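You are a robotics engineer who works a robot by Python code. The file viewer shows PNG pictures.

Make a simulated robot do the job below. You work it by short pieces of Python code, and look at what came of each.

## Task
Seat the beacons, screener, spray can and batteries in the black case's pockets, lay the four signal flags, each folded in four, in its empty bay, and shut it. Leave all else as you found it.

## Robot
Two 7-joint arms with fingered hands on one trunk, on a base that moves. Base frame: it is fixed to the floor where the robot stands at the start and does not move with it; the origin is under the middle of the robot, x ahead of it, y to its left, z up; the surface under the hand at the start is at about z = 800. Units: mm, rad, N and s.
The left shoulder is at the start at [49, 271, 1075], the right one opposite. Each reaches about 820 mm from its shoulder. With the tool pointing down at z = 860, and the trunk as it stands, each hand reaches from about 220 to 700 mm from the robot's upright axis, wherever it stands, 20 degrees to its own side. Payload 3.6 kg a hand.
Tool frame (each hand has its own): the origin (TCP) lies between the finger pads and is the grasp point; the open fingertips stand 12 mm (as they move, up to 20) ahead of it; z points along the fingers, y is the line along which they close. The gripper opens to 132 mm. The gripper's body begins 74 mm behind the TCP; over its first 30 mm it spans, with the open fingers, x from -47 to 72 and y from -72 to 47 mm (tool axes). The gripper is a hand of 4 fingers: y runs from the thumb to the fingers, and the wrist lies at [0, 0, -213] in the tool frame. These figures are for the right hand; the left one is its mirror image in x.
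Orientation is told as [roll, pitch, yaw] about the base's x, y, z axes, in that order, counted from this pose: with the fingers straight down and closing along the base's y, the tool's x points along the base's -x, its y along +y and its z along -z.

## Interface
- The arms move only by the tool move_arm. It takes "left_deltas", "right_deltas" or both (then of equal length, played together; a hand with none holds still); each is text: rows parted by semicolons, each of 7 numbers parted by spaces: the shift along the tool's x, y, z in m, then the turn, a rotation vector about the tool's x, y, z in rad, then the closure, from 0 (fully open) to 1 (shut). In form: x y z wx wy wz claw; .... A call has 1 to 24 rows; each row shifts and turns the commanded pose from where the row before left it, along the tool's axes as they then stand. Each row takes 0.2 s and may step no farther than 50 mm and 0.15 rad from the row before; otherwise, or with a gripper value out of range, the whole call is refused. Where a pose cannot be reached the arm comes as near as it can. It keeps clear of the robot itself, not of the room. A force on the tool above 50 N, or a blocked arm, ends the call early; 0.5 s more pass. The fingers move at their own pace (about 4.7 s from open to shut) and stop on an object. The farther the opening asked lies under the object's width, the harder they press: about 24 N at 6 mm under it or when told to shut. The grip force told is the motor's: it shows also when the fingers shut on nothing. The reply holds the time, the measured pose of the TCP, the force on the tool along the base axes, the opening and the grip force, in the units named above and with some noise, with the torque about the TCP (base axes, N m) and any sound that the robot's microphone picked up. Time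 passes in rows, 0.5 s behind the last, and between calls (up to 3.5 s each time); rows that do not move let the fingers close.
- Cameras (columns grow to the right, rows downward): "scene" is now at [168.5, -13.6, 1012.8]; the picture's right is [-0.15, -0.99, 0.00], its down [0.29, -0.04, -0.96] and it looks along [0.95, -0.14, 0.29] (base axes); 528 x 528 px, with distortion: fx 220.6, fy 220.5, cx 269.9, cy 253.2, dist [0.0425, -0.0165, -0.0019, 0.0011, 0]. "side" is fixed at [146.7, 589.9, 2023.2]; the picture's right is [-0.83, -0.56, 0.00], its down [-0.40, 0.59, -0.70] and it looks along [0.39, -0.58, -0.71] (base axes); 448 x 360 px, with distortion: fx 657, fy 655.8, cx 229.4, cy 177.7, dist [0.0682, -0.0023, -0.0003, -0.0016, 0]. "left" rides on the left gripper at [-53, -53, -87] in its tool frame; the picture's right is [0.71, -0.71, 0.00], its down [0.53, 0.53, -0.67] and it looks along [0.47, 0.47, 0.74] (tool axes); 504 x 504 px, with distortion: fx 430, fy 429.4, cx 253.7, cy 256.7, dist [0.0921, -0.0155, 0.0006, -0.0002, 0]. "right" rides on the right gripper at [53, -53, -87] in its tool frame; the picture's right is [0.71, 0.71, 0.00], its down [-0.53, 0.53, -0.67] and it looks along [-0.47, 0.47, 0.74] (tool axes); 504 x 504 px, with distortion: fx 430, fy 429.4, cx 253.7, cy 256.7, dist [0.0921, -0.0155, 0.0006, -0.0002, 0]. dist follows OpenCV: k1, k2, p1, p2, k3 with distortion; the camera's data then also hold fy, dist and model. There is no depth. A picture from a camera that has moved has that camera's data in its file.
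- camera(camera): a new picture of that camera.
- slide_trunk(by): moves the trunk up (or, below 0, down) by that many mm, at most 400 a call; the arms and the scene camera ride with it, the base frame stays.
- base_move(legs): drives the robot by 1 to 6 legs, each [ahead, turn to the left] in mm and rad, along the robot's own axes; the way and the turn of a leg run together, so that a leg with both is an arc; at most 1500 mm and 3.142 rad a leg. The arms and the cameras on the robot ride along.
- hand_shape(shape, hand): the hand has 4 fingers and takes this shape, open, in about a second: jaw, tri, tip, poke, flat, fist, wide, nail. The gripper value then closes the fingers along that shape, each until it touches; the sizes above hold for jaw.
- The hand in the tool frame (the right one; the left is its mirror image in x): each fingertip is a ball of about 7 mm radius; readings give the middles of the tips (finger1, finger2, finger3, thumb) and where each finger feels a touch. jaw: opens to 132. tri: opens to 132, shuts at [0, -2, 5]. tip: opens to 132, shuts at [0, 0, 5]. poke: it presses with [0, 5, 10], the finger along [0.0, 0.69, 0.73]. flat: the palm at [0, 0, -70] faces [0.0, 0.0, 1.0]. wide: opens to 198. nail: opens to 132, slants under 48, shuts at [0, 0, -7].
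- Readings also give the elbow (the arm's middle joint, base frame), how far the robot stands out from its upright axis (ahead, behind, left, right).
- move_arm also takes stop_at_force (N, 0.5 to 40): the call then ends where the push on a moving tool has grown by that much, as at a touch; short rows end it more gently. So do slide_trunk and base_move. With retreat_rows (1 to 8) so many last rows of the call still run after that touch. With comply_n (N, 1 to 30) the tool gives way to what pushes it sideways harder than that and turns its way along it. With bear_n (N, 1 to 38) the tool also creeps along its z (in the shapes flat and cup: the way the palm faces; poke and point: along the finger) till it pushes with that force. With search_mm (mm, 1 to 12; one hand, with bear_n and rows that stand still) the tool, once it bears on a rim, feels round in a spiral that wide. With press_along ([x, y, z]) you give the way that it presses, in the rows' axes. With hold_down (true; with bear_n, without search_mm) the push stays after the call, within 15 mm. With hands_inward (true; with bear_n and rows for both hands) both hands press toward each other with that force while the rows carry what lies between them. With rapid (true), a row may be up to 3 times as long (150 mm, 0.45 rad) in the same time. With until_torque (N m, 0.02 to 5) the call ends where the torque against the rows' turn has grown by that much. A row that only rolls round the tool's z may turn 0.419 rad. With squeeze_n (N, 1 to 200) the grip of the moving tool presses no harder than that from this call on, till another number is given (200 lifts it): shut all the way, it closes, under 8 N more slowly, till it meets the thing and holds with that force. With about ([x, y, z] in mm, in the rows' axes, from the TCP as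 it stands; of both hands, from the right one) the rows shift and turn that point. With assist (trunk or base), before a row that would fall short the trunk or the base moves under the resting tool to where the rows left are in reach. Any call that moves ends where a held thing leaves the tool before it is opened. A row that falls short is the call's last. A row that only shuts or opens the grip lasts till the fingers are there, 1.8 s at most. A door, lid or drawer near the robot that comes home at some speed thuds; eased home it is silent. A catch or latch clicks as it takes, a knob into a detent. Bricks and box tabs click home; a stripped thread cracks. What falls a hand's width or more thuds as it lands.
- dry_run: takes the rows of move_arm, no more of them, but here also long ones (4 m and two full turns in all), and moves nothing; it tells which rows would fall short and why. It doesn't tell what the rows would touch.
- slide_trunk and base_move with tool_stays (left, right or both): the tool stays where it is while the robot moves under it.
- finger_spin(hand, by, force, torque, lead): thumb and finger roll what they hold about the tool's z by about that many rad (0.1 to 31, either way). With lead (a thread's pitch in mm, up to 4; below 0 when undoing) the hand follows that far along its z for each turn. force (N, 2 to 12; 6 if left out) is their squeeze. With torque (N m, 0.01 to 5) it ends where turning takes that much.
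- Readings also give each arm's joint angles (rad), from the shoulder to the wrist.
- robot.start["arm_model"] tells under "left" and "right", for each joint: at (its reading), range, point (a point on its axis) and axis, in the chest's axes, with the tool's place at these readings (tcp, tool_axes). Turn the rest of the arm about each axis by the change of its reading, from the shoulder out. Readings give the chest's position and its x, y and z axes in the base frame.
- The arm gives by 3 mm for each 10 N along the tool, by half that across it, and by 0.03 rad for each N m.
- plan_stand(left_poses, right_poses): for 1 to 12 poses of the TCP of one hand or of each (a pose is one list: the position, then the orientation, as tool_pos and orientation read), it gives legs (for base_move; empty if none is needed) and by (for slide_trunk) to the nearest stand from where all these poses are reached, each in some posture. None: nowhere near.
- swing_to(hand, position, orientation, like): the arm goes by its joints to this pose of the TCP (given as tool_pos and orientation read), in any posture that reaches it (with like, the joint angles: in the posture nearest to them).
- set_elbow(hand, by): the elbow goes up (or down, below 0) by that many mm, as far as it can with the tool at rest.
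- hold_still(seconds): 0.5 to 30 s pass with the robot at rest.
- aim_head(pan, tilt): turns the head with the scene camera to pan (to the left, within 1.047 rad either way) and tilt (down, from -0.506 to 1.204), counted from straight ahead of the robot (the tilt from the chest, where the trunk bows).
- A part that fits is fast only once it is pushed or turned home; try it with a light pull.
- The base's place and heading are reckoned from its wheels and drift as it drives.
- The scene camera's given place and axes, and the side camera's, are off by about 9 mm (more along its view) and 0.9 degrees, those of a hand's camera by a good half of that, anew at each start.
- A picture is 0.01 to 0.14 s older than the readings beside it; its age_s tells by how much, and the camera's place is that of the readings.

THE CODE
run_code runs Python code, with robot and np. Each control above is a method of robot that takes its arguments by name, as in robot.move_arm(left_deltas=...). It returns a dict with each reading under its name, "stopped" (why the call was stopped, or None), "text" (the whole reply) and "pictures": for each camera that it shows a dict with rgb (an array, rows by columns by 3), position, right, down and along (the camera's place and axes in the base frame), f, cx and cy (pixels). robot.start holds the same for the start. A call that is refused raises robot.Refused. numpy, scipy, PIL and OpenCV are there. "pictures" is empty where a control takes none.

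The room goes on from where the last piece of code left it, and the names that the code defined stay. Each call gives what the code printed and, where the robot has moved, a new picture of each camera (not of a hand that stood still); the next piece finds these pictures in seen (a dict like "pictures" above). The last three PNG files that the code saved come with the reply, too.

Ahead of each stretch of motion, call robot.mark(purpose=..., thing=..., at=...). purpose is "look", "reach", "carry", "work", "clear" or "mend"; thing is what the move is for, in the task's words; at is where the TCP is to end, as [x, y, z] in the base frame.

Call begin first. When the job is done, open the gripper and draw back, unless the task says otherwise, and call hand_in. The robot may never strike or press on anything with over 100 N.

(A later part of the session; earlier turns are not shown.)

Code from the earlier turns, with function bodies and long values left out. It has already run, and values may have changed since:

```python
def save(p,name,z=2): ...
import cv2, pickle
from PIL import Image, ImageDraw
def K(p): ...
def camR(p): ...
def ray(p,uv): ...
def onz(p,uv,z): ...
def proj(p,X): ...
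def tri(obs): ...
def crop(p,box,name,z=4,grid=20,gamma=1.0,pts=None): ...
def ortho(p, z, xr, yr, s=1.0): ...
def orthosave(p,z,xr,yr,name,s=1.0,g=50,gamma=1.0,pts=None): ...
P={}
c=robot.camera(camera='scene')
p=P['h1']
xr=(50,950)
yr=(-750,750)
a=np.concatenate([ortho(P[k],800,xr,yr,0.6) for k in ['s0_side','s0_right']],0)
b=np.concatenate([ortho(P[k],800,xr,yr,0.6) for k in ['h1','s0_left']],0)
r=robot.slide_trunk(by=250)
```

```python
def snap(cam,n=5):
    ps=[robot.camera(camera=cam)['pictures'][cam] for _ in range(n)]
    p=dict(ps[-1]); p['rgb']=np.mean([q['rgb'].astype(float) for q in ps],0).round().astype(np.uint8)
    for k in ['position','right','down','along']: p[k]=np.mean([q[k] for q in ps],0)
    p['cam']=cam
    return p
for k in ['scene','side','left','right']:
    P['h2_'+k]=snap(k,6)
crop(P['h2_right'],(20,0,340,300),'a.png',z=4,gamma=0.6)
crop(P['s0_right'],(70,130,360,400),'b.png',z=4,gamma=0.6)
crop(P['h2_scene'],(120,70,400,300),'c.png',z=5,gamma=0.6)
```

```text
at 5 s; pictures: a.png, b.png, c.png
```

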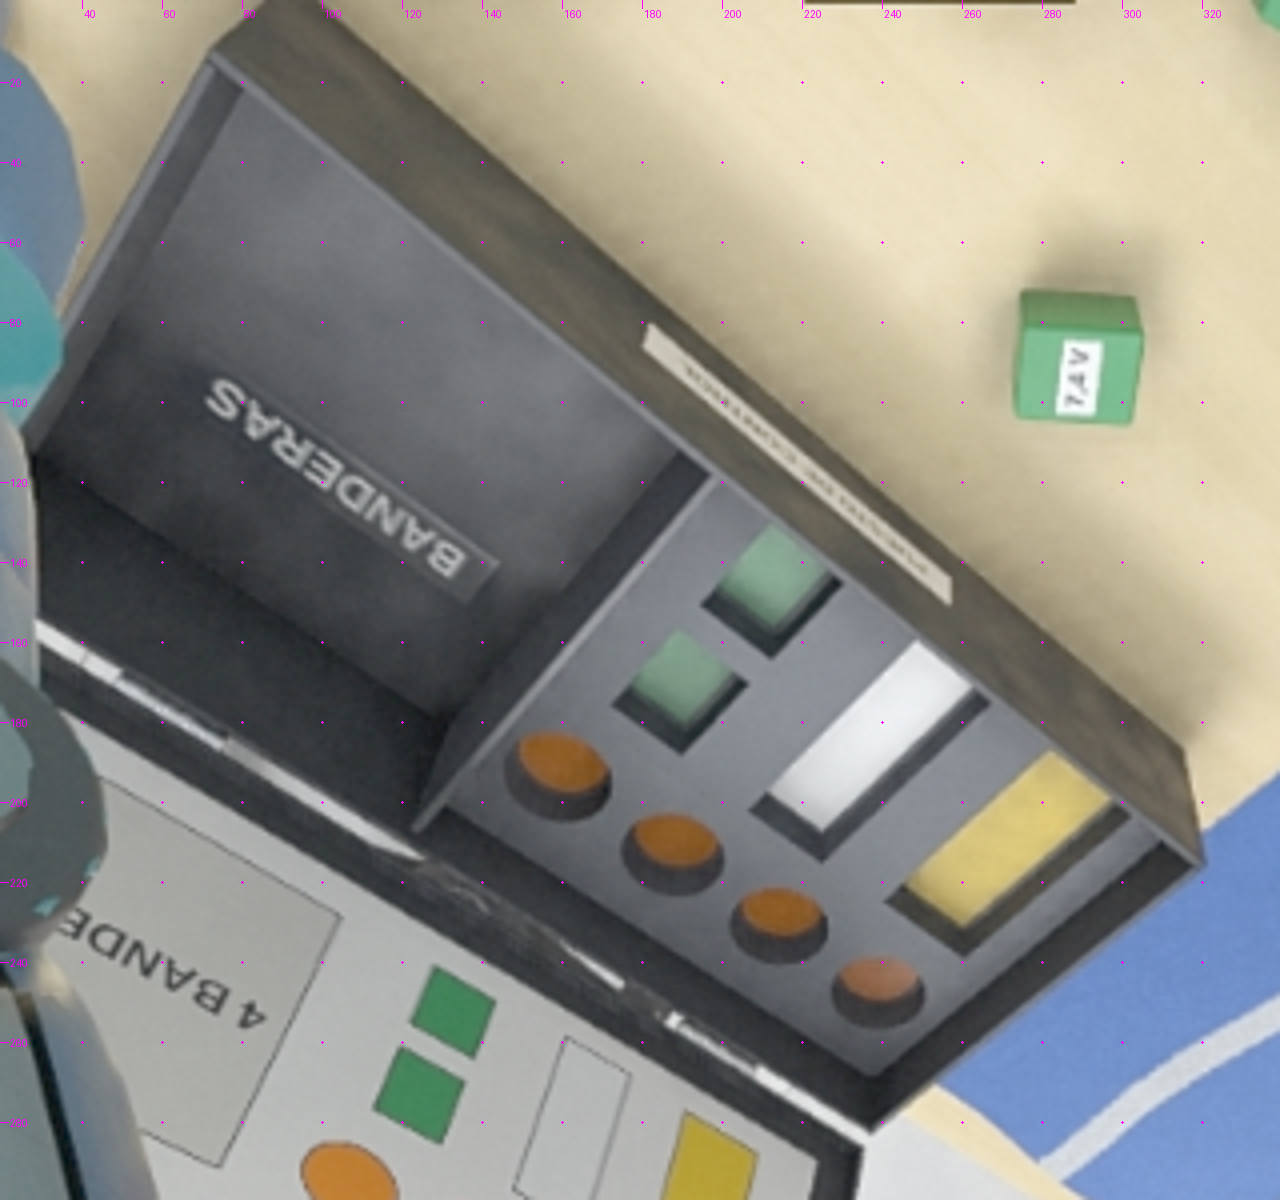

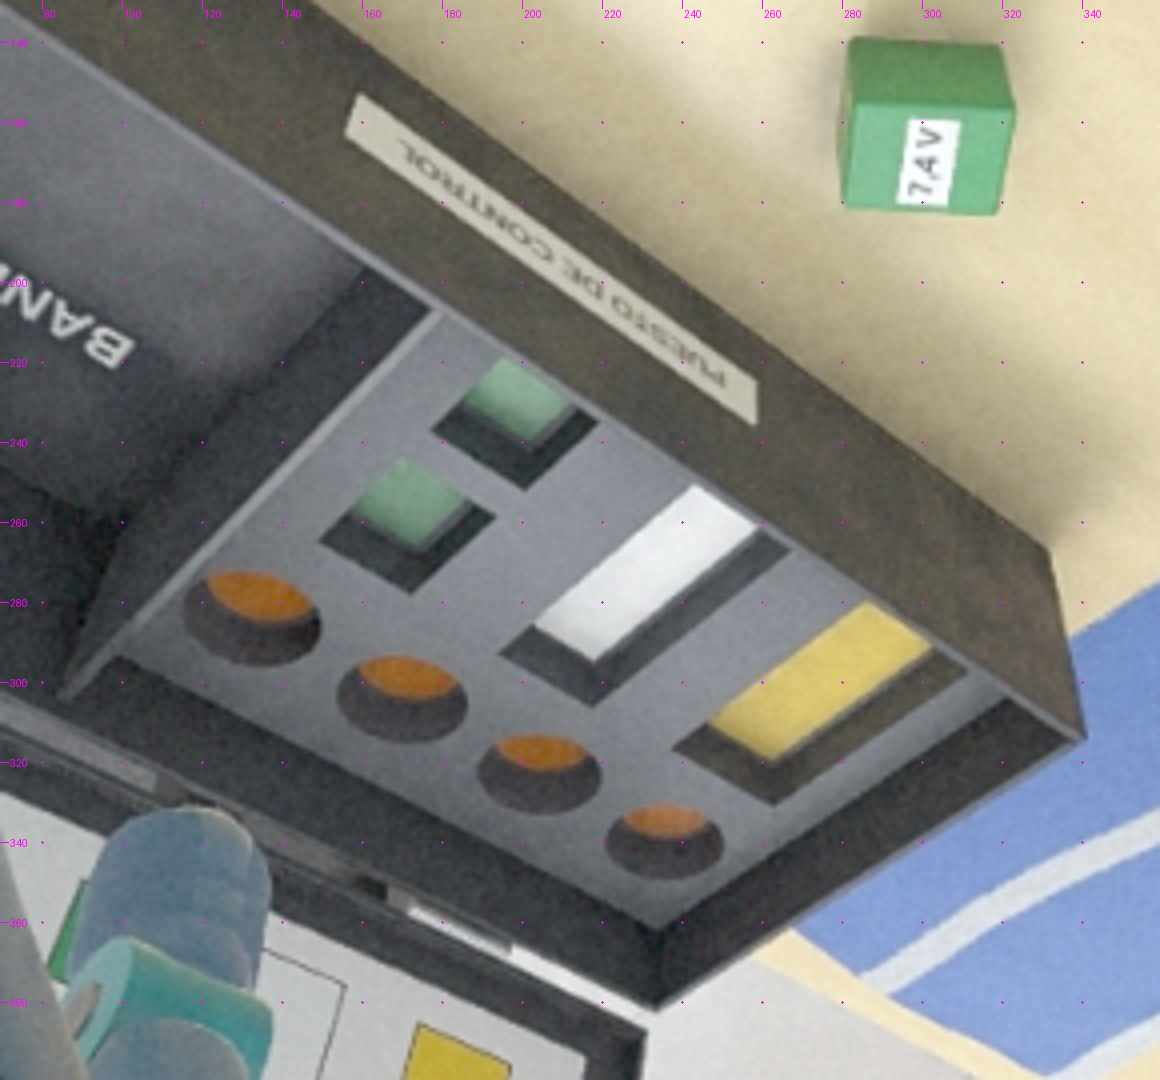

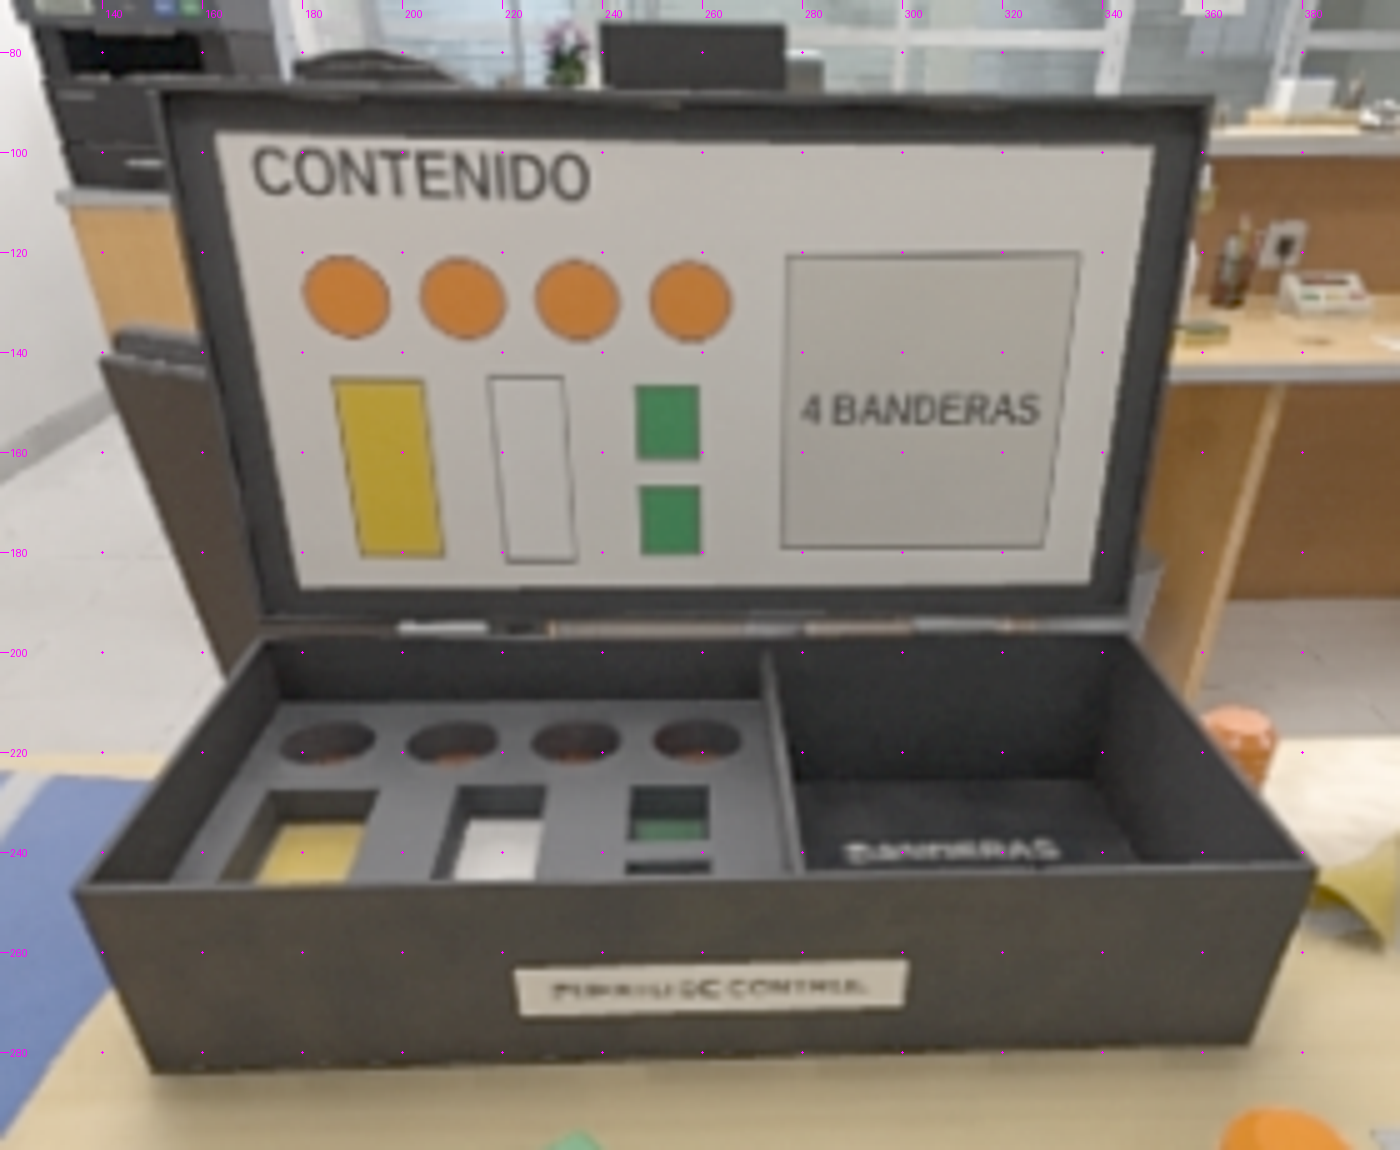

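```python
crop(P['s0_side'],(0,90,300,360),'a.png',z=4,gamma=0.6)
crop(P['h2_scene'],(190,270,490,480),'b.png',z=5,gamma=0.9)
crop(P['s0_side'],(180,110,448,360),'c.png',z=5,gamma=0.9)
```

```text
at 5 s; pictures: a.png, b.png, c.png
```

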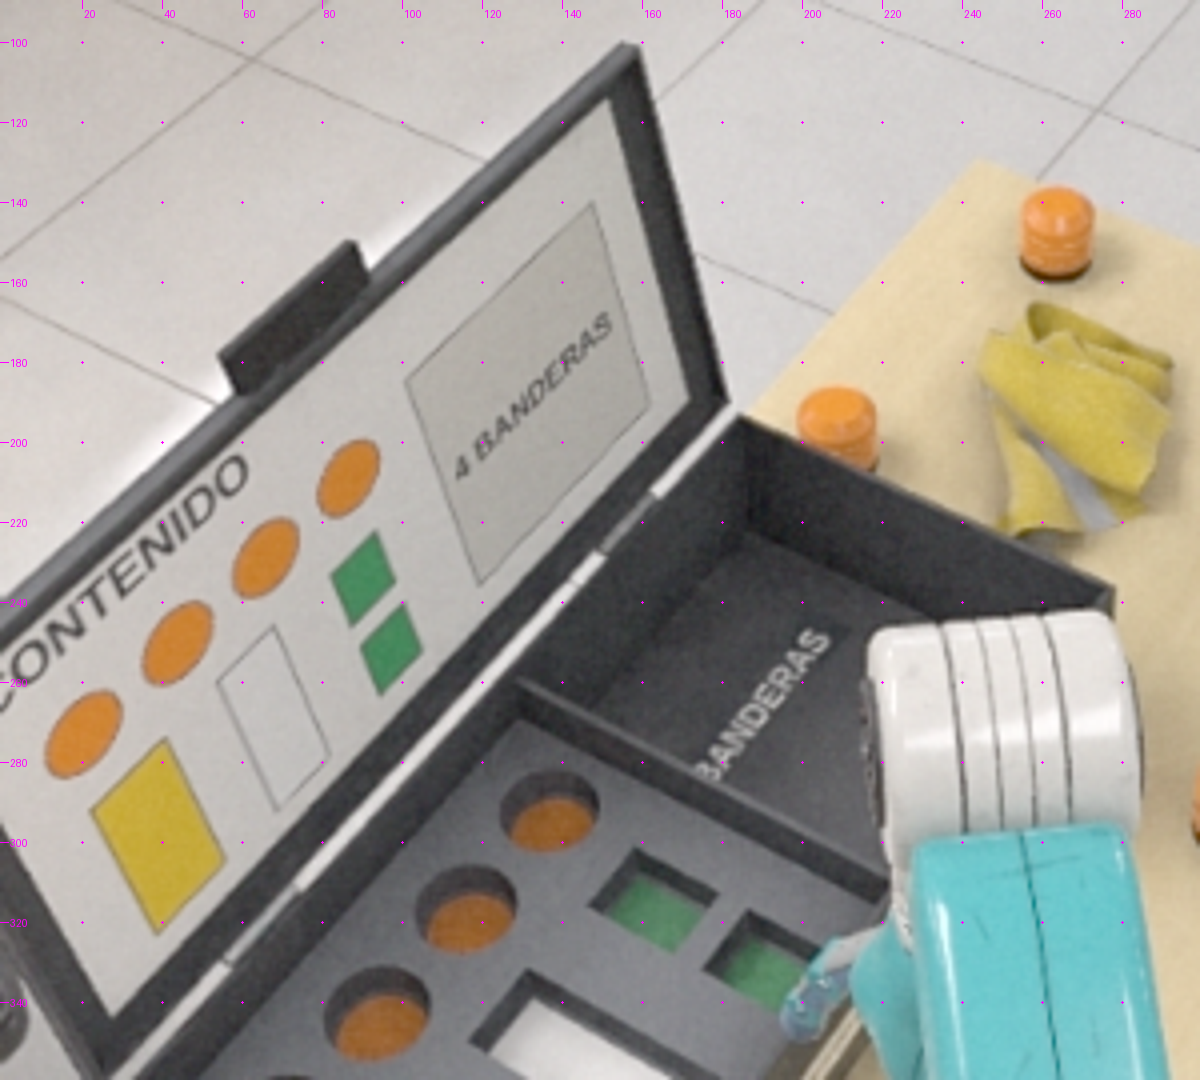

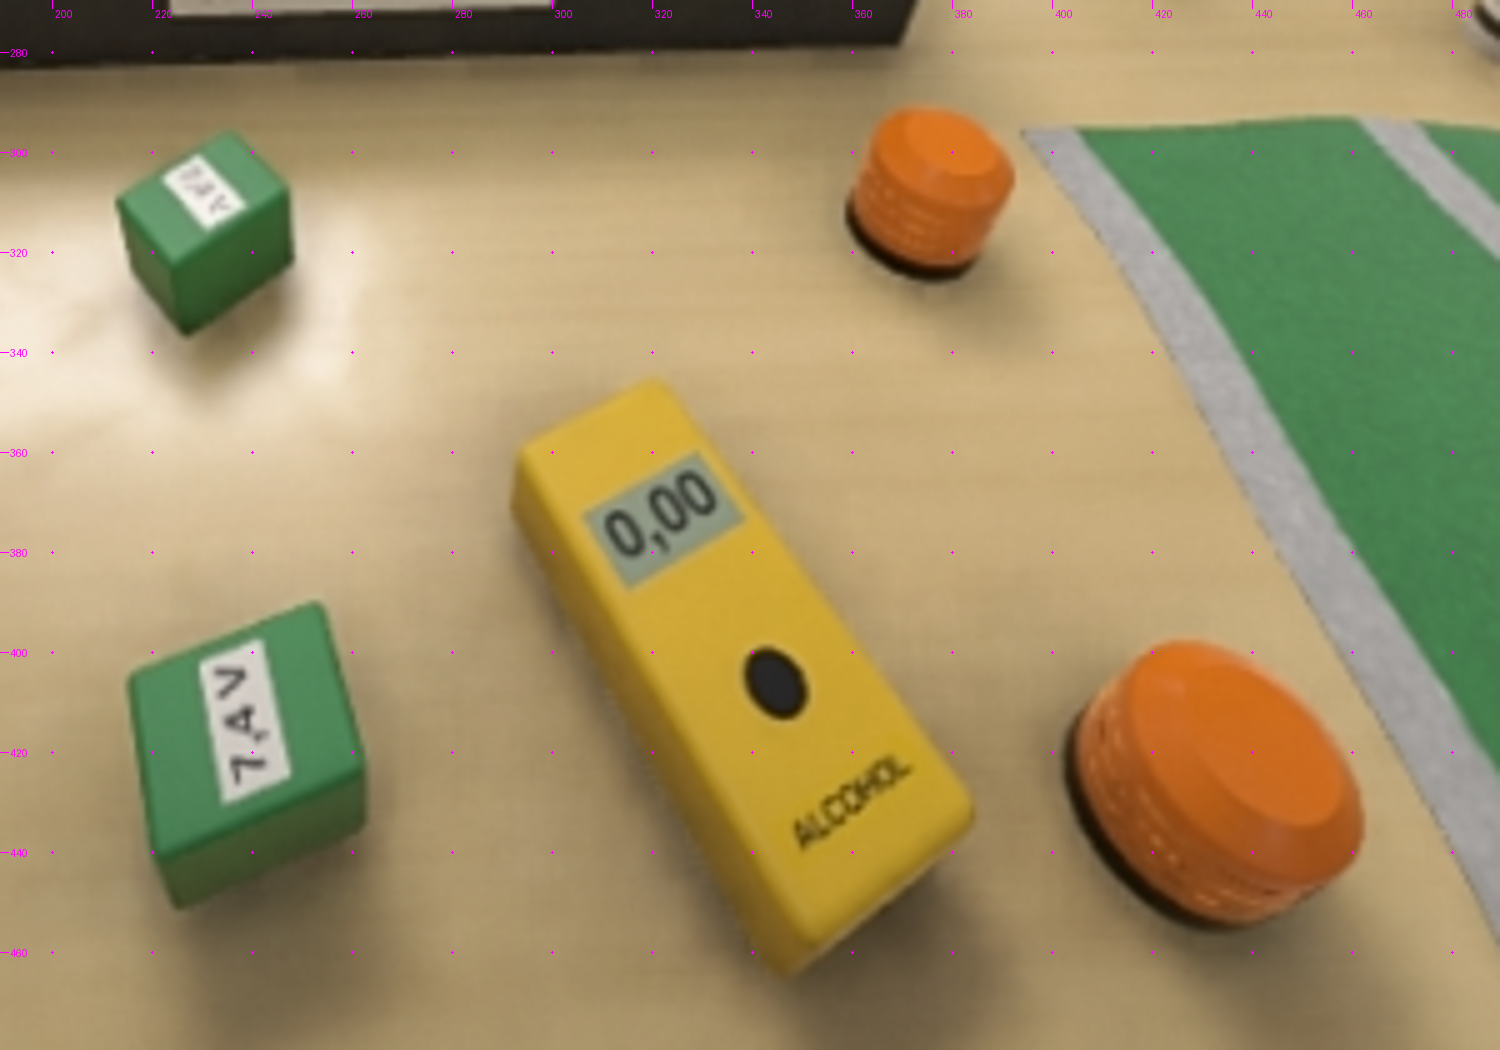

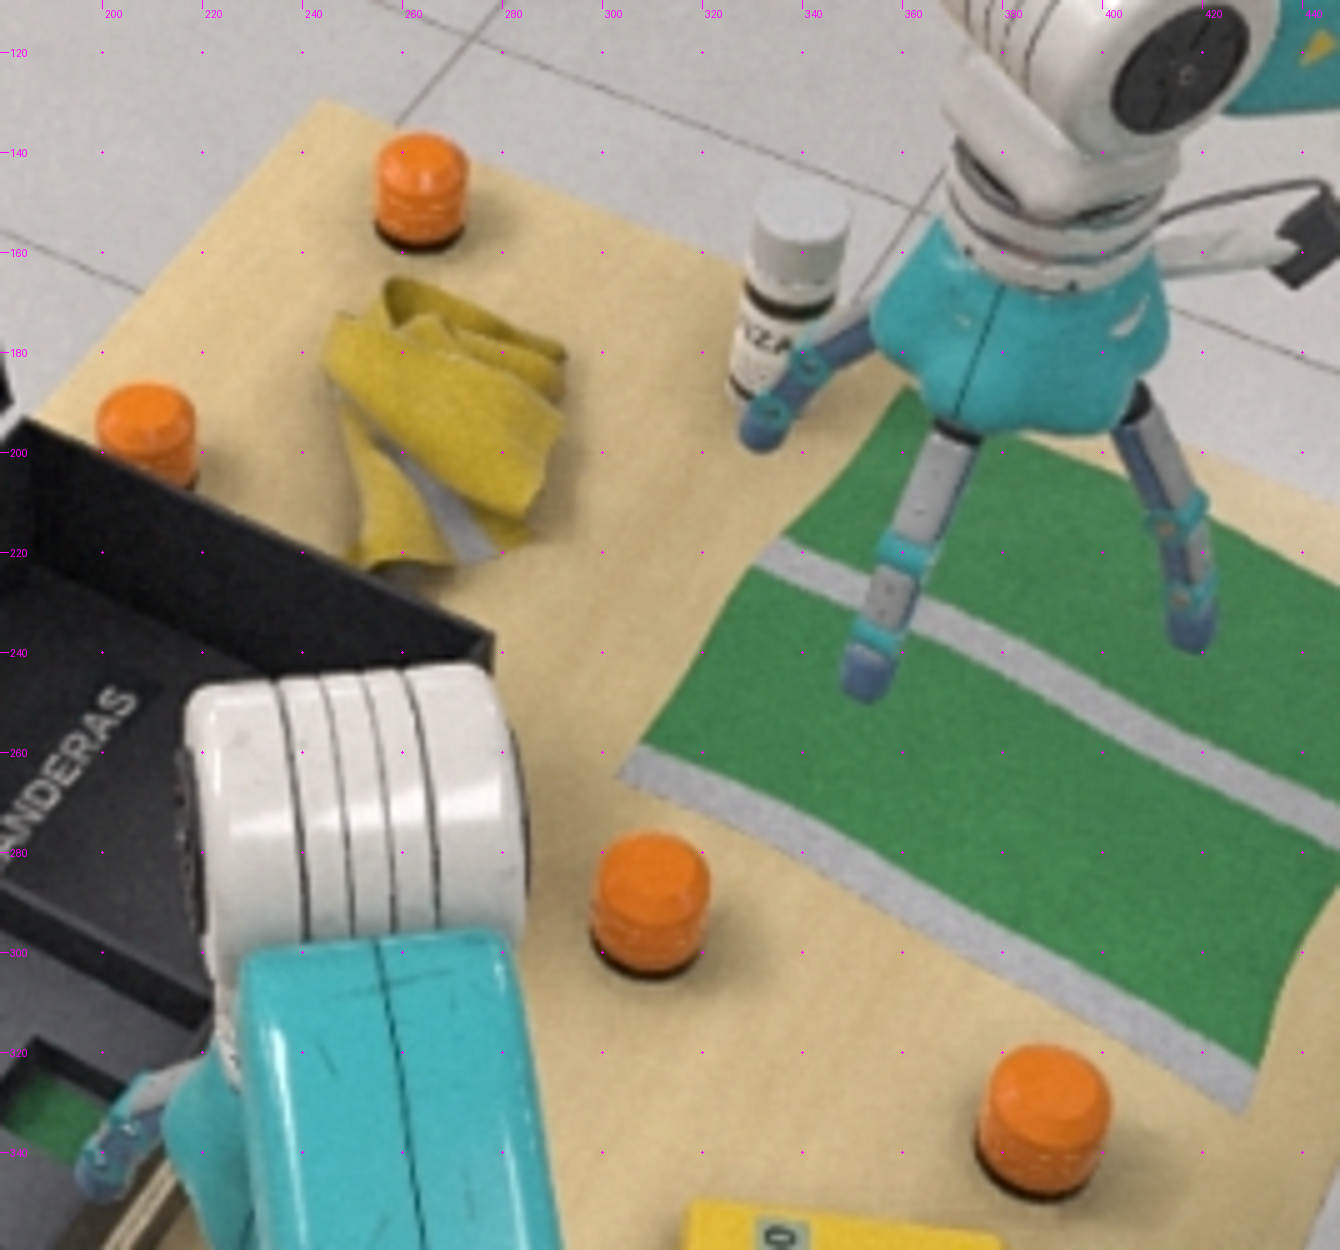

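```python
crop(P['s0_scene'],(0,250,400,528),'a.png',z=4,gamma=0.7)
crop(P['h1'],(40,0,528,370),'b.png',z=3,gamma=0.8)
crop(P['h2_right'],(60,160,500,440),'c.png',z=3,gamma=0.9)
```

```text
at 5 s; pictures: a.png, b.png, c.png
```

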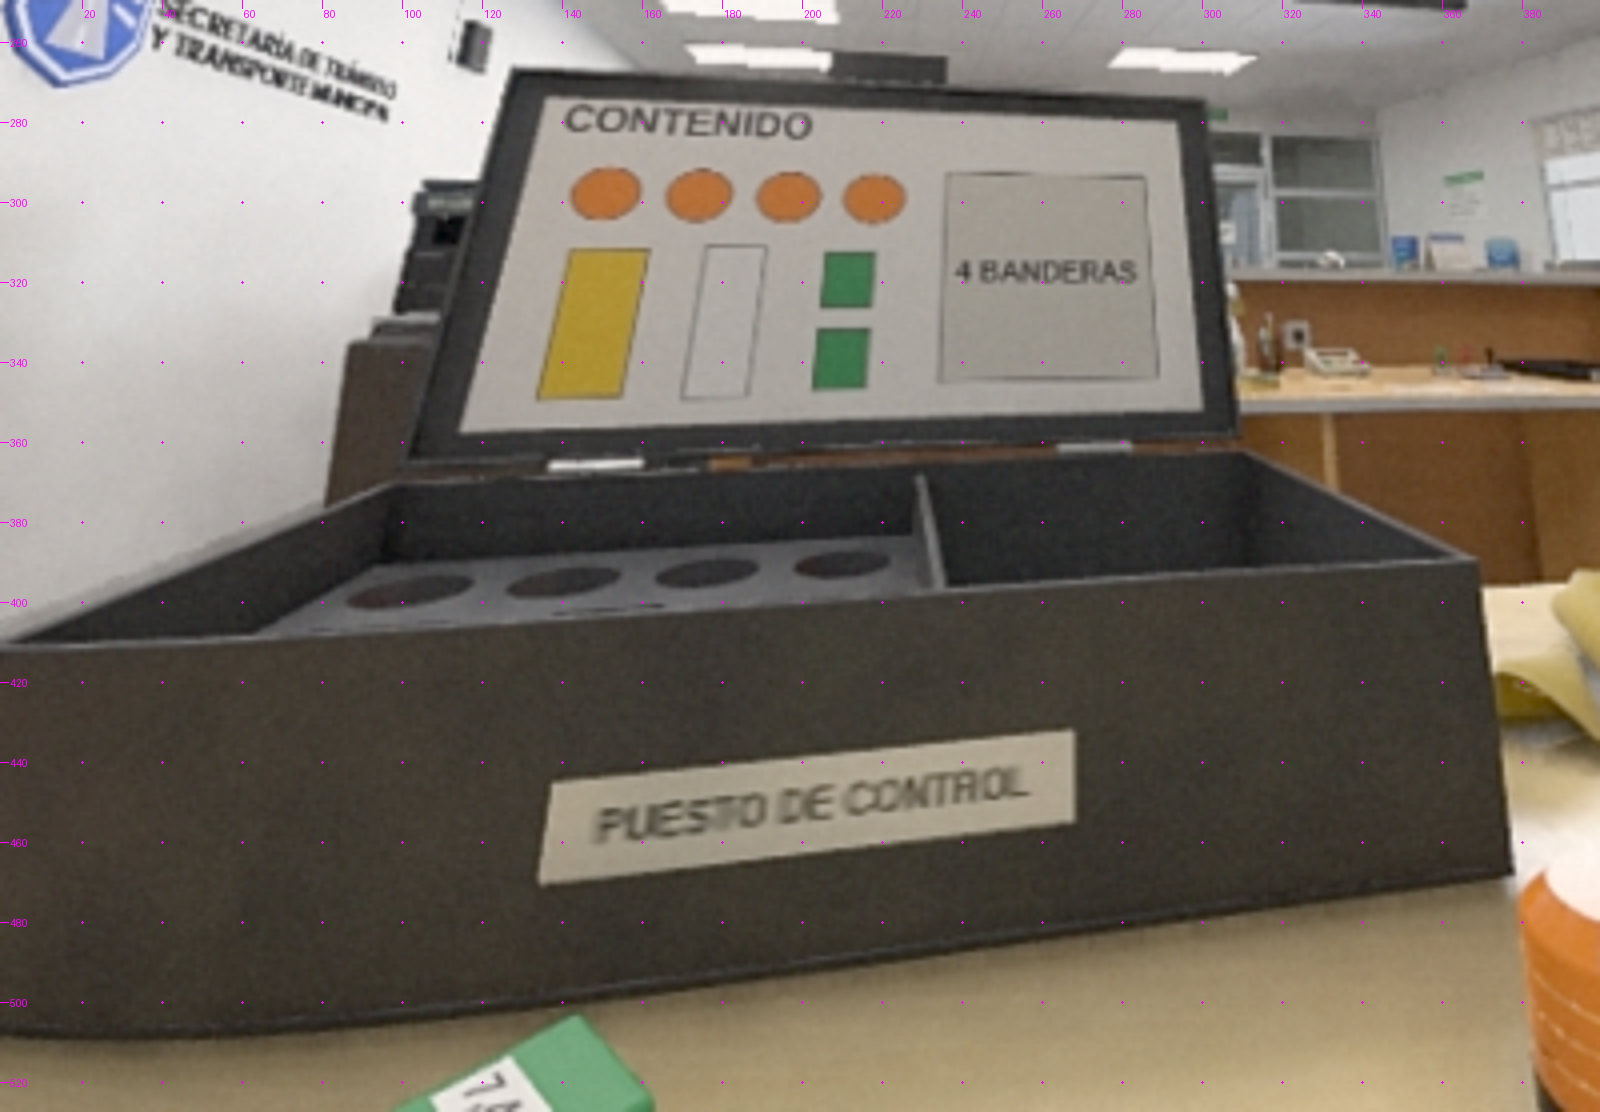

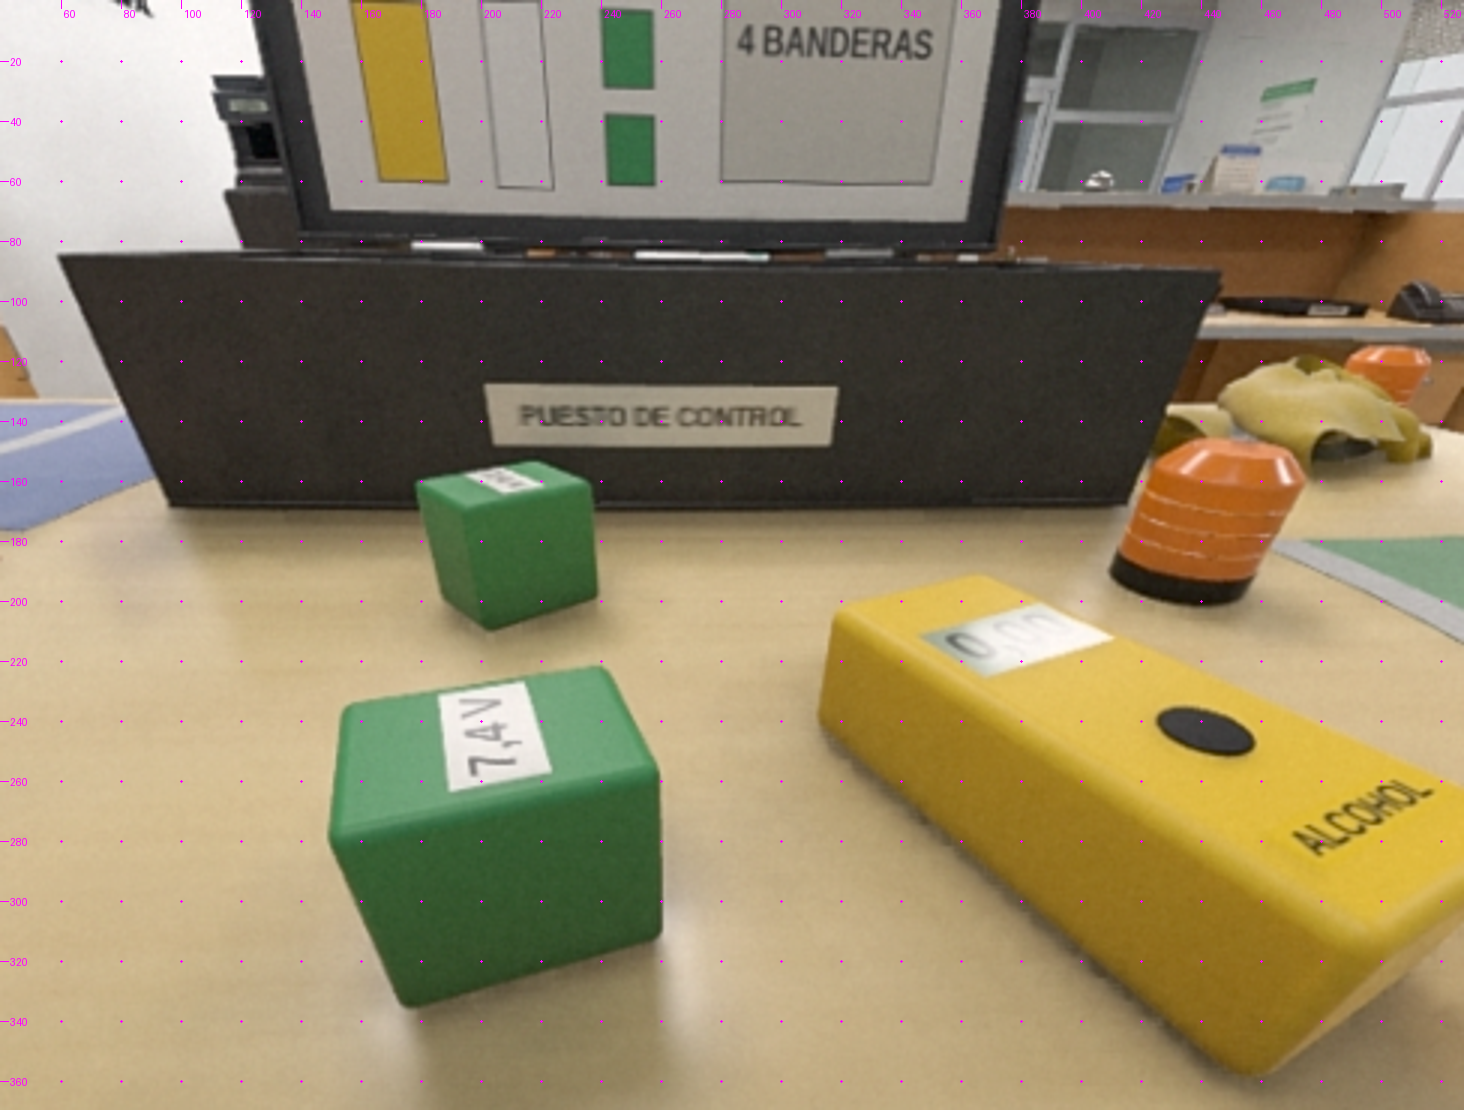

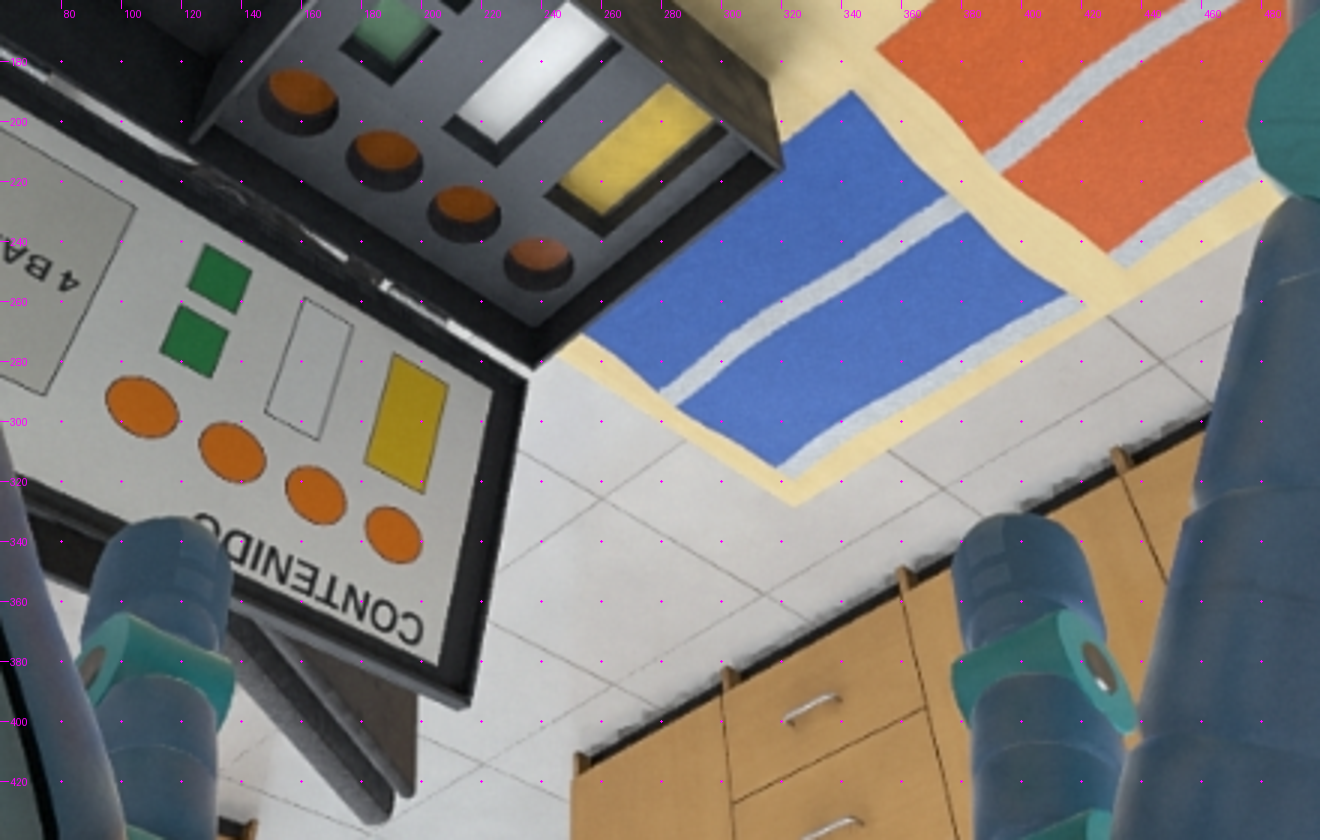

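```python
crop(P['s0_right'],(230,0,504,420),'a.png',z=3,gamma=0.9)
crop(P['s0_scene'],(0,0,440,180),'b.png',z=3,gamma=0.7)
a=np.concatenate([P['s0_left']['rgb'][:310,:340],P['h2_left']['rgb'][:310,:340]],1)
crop({'rgb':a},(0,0,680,310),'c.png',z=2)
```

```text
at 5 s; pictures: a.png, b.png, c.png
```

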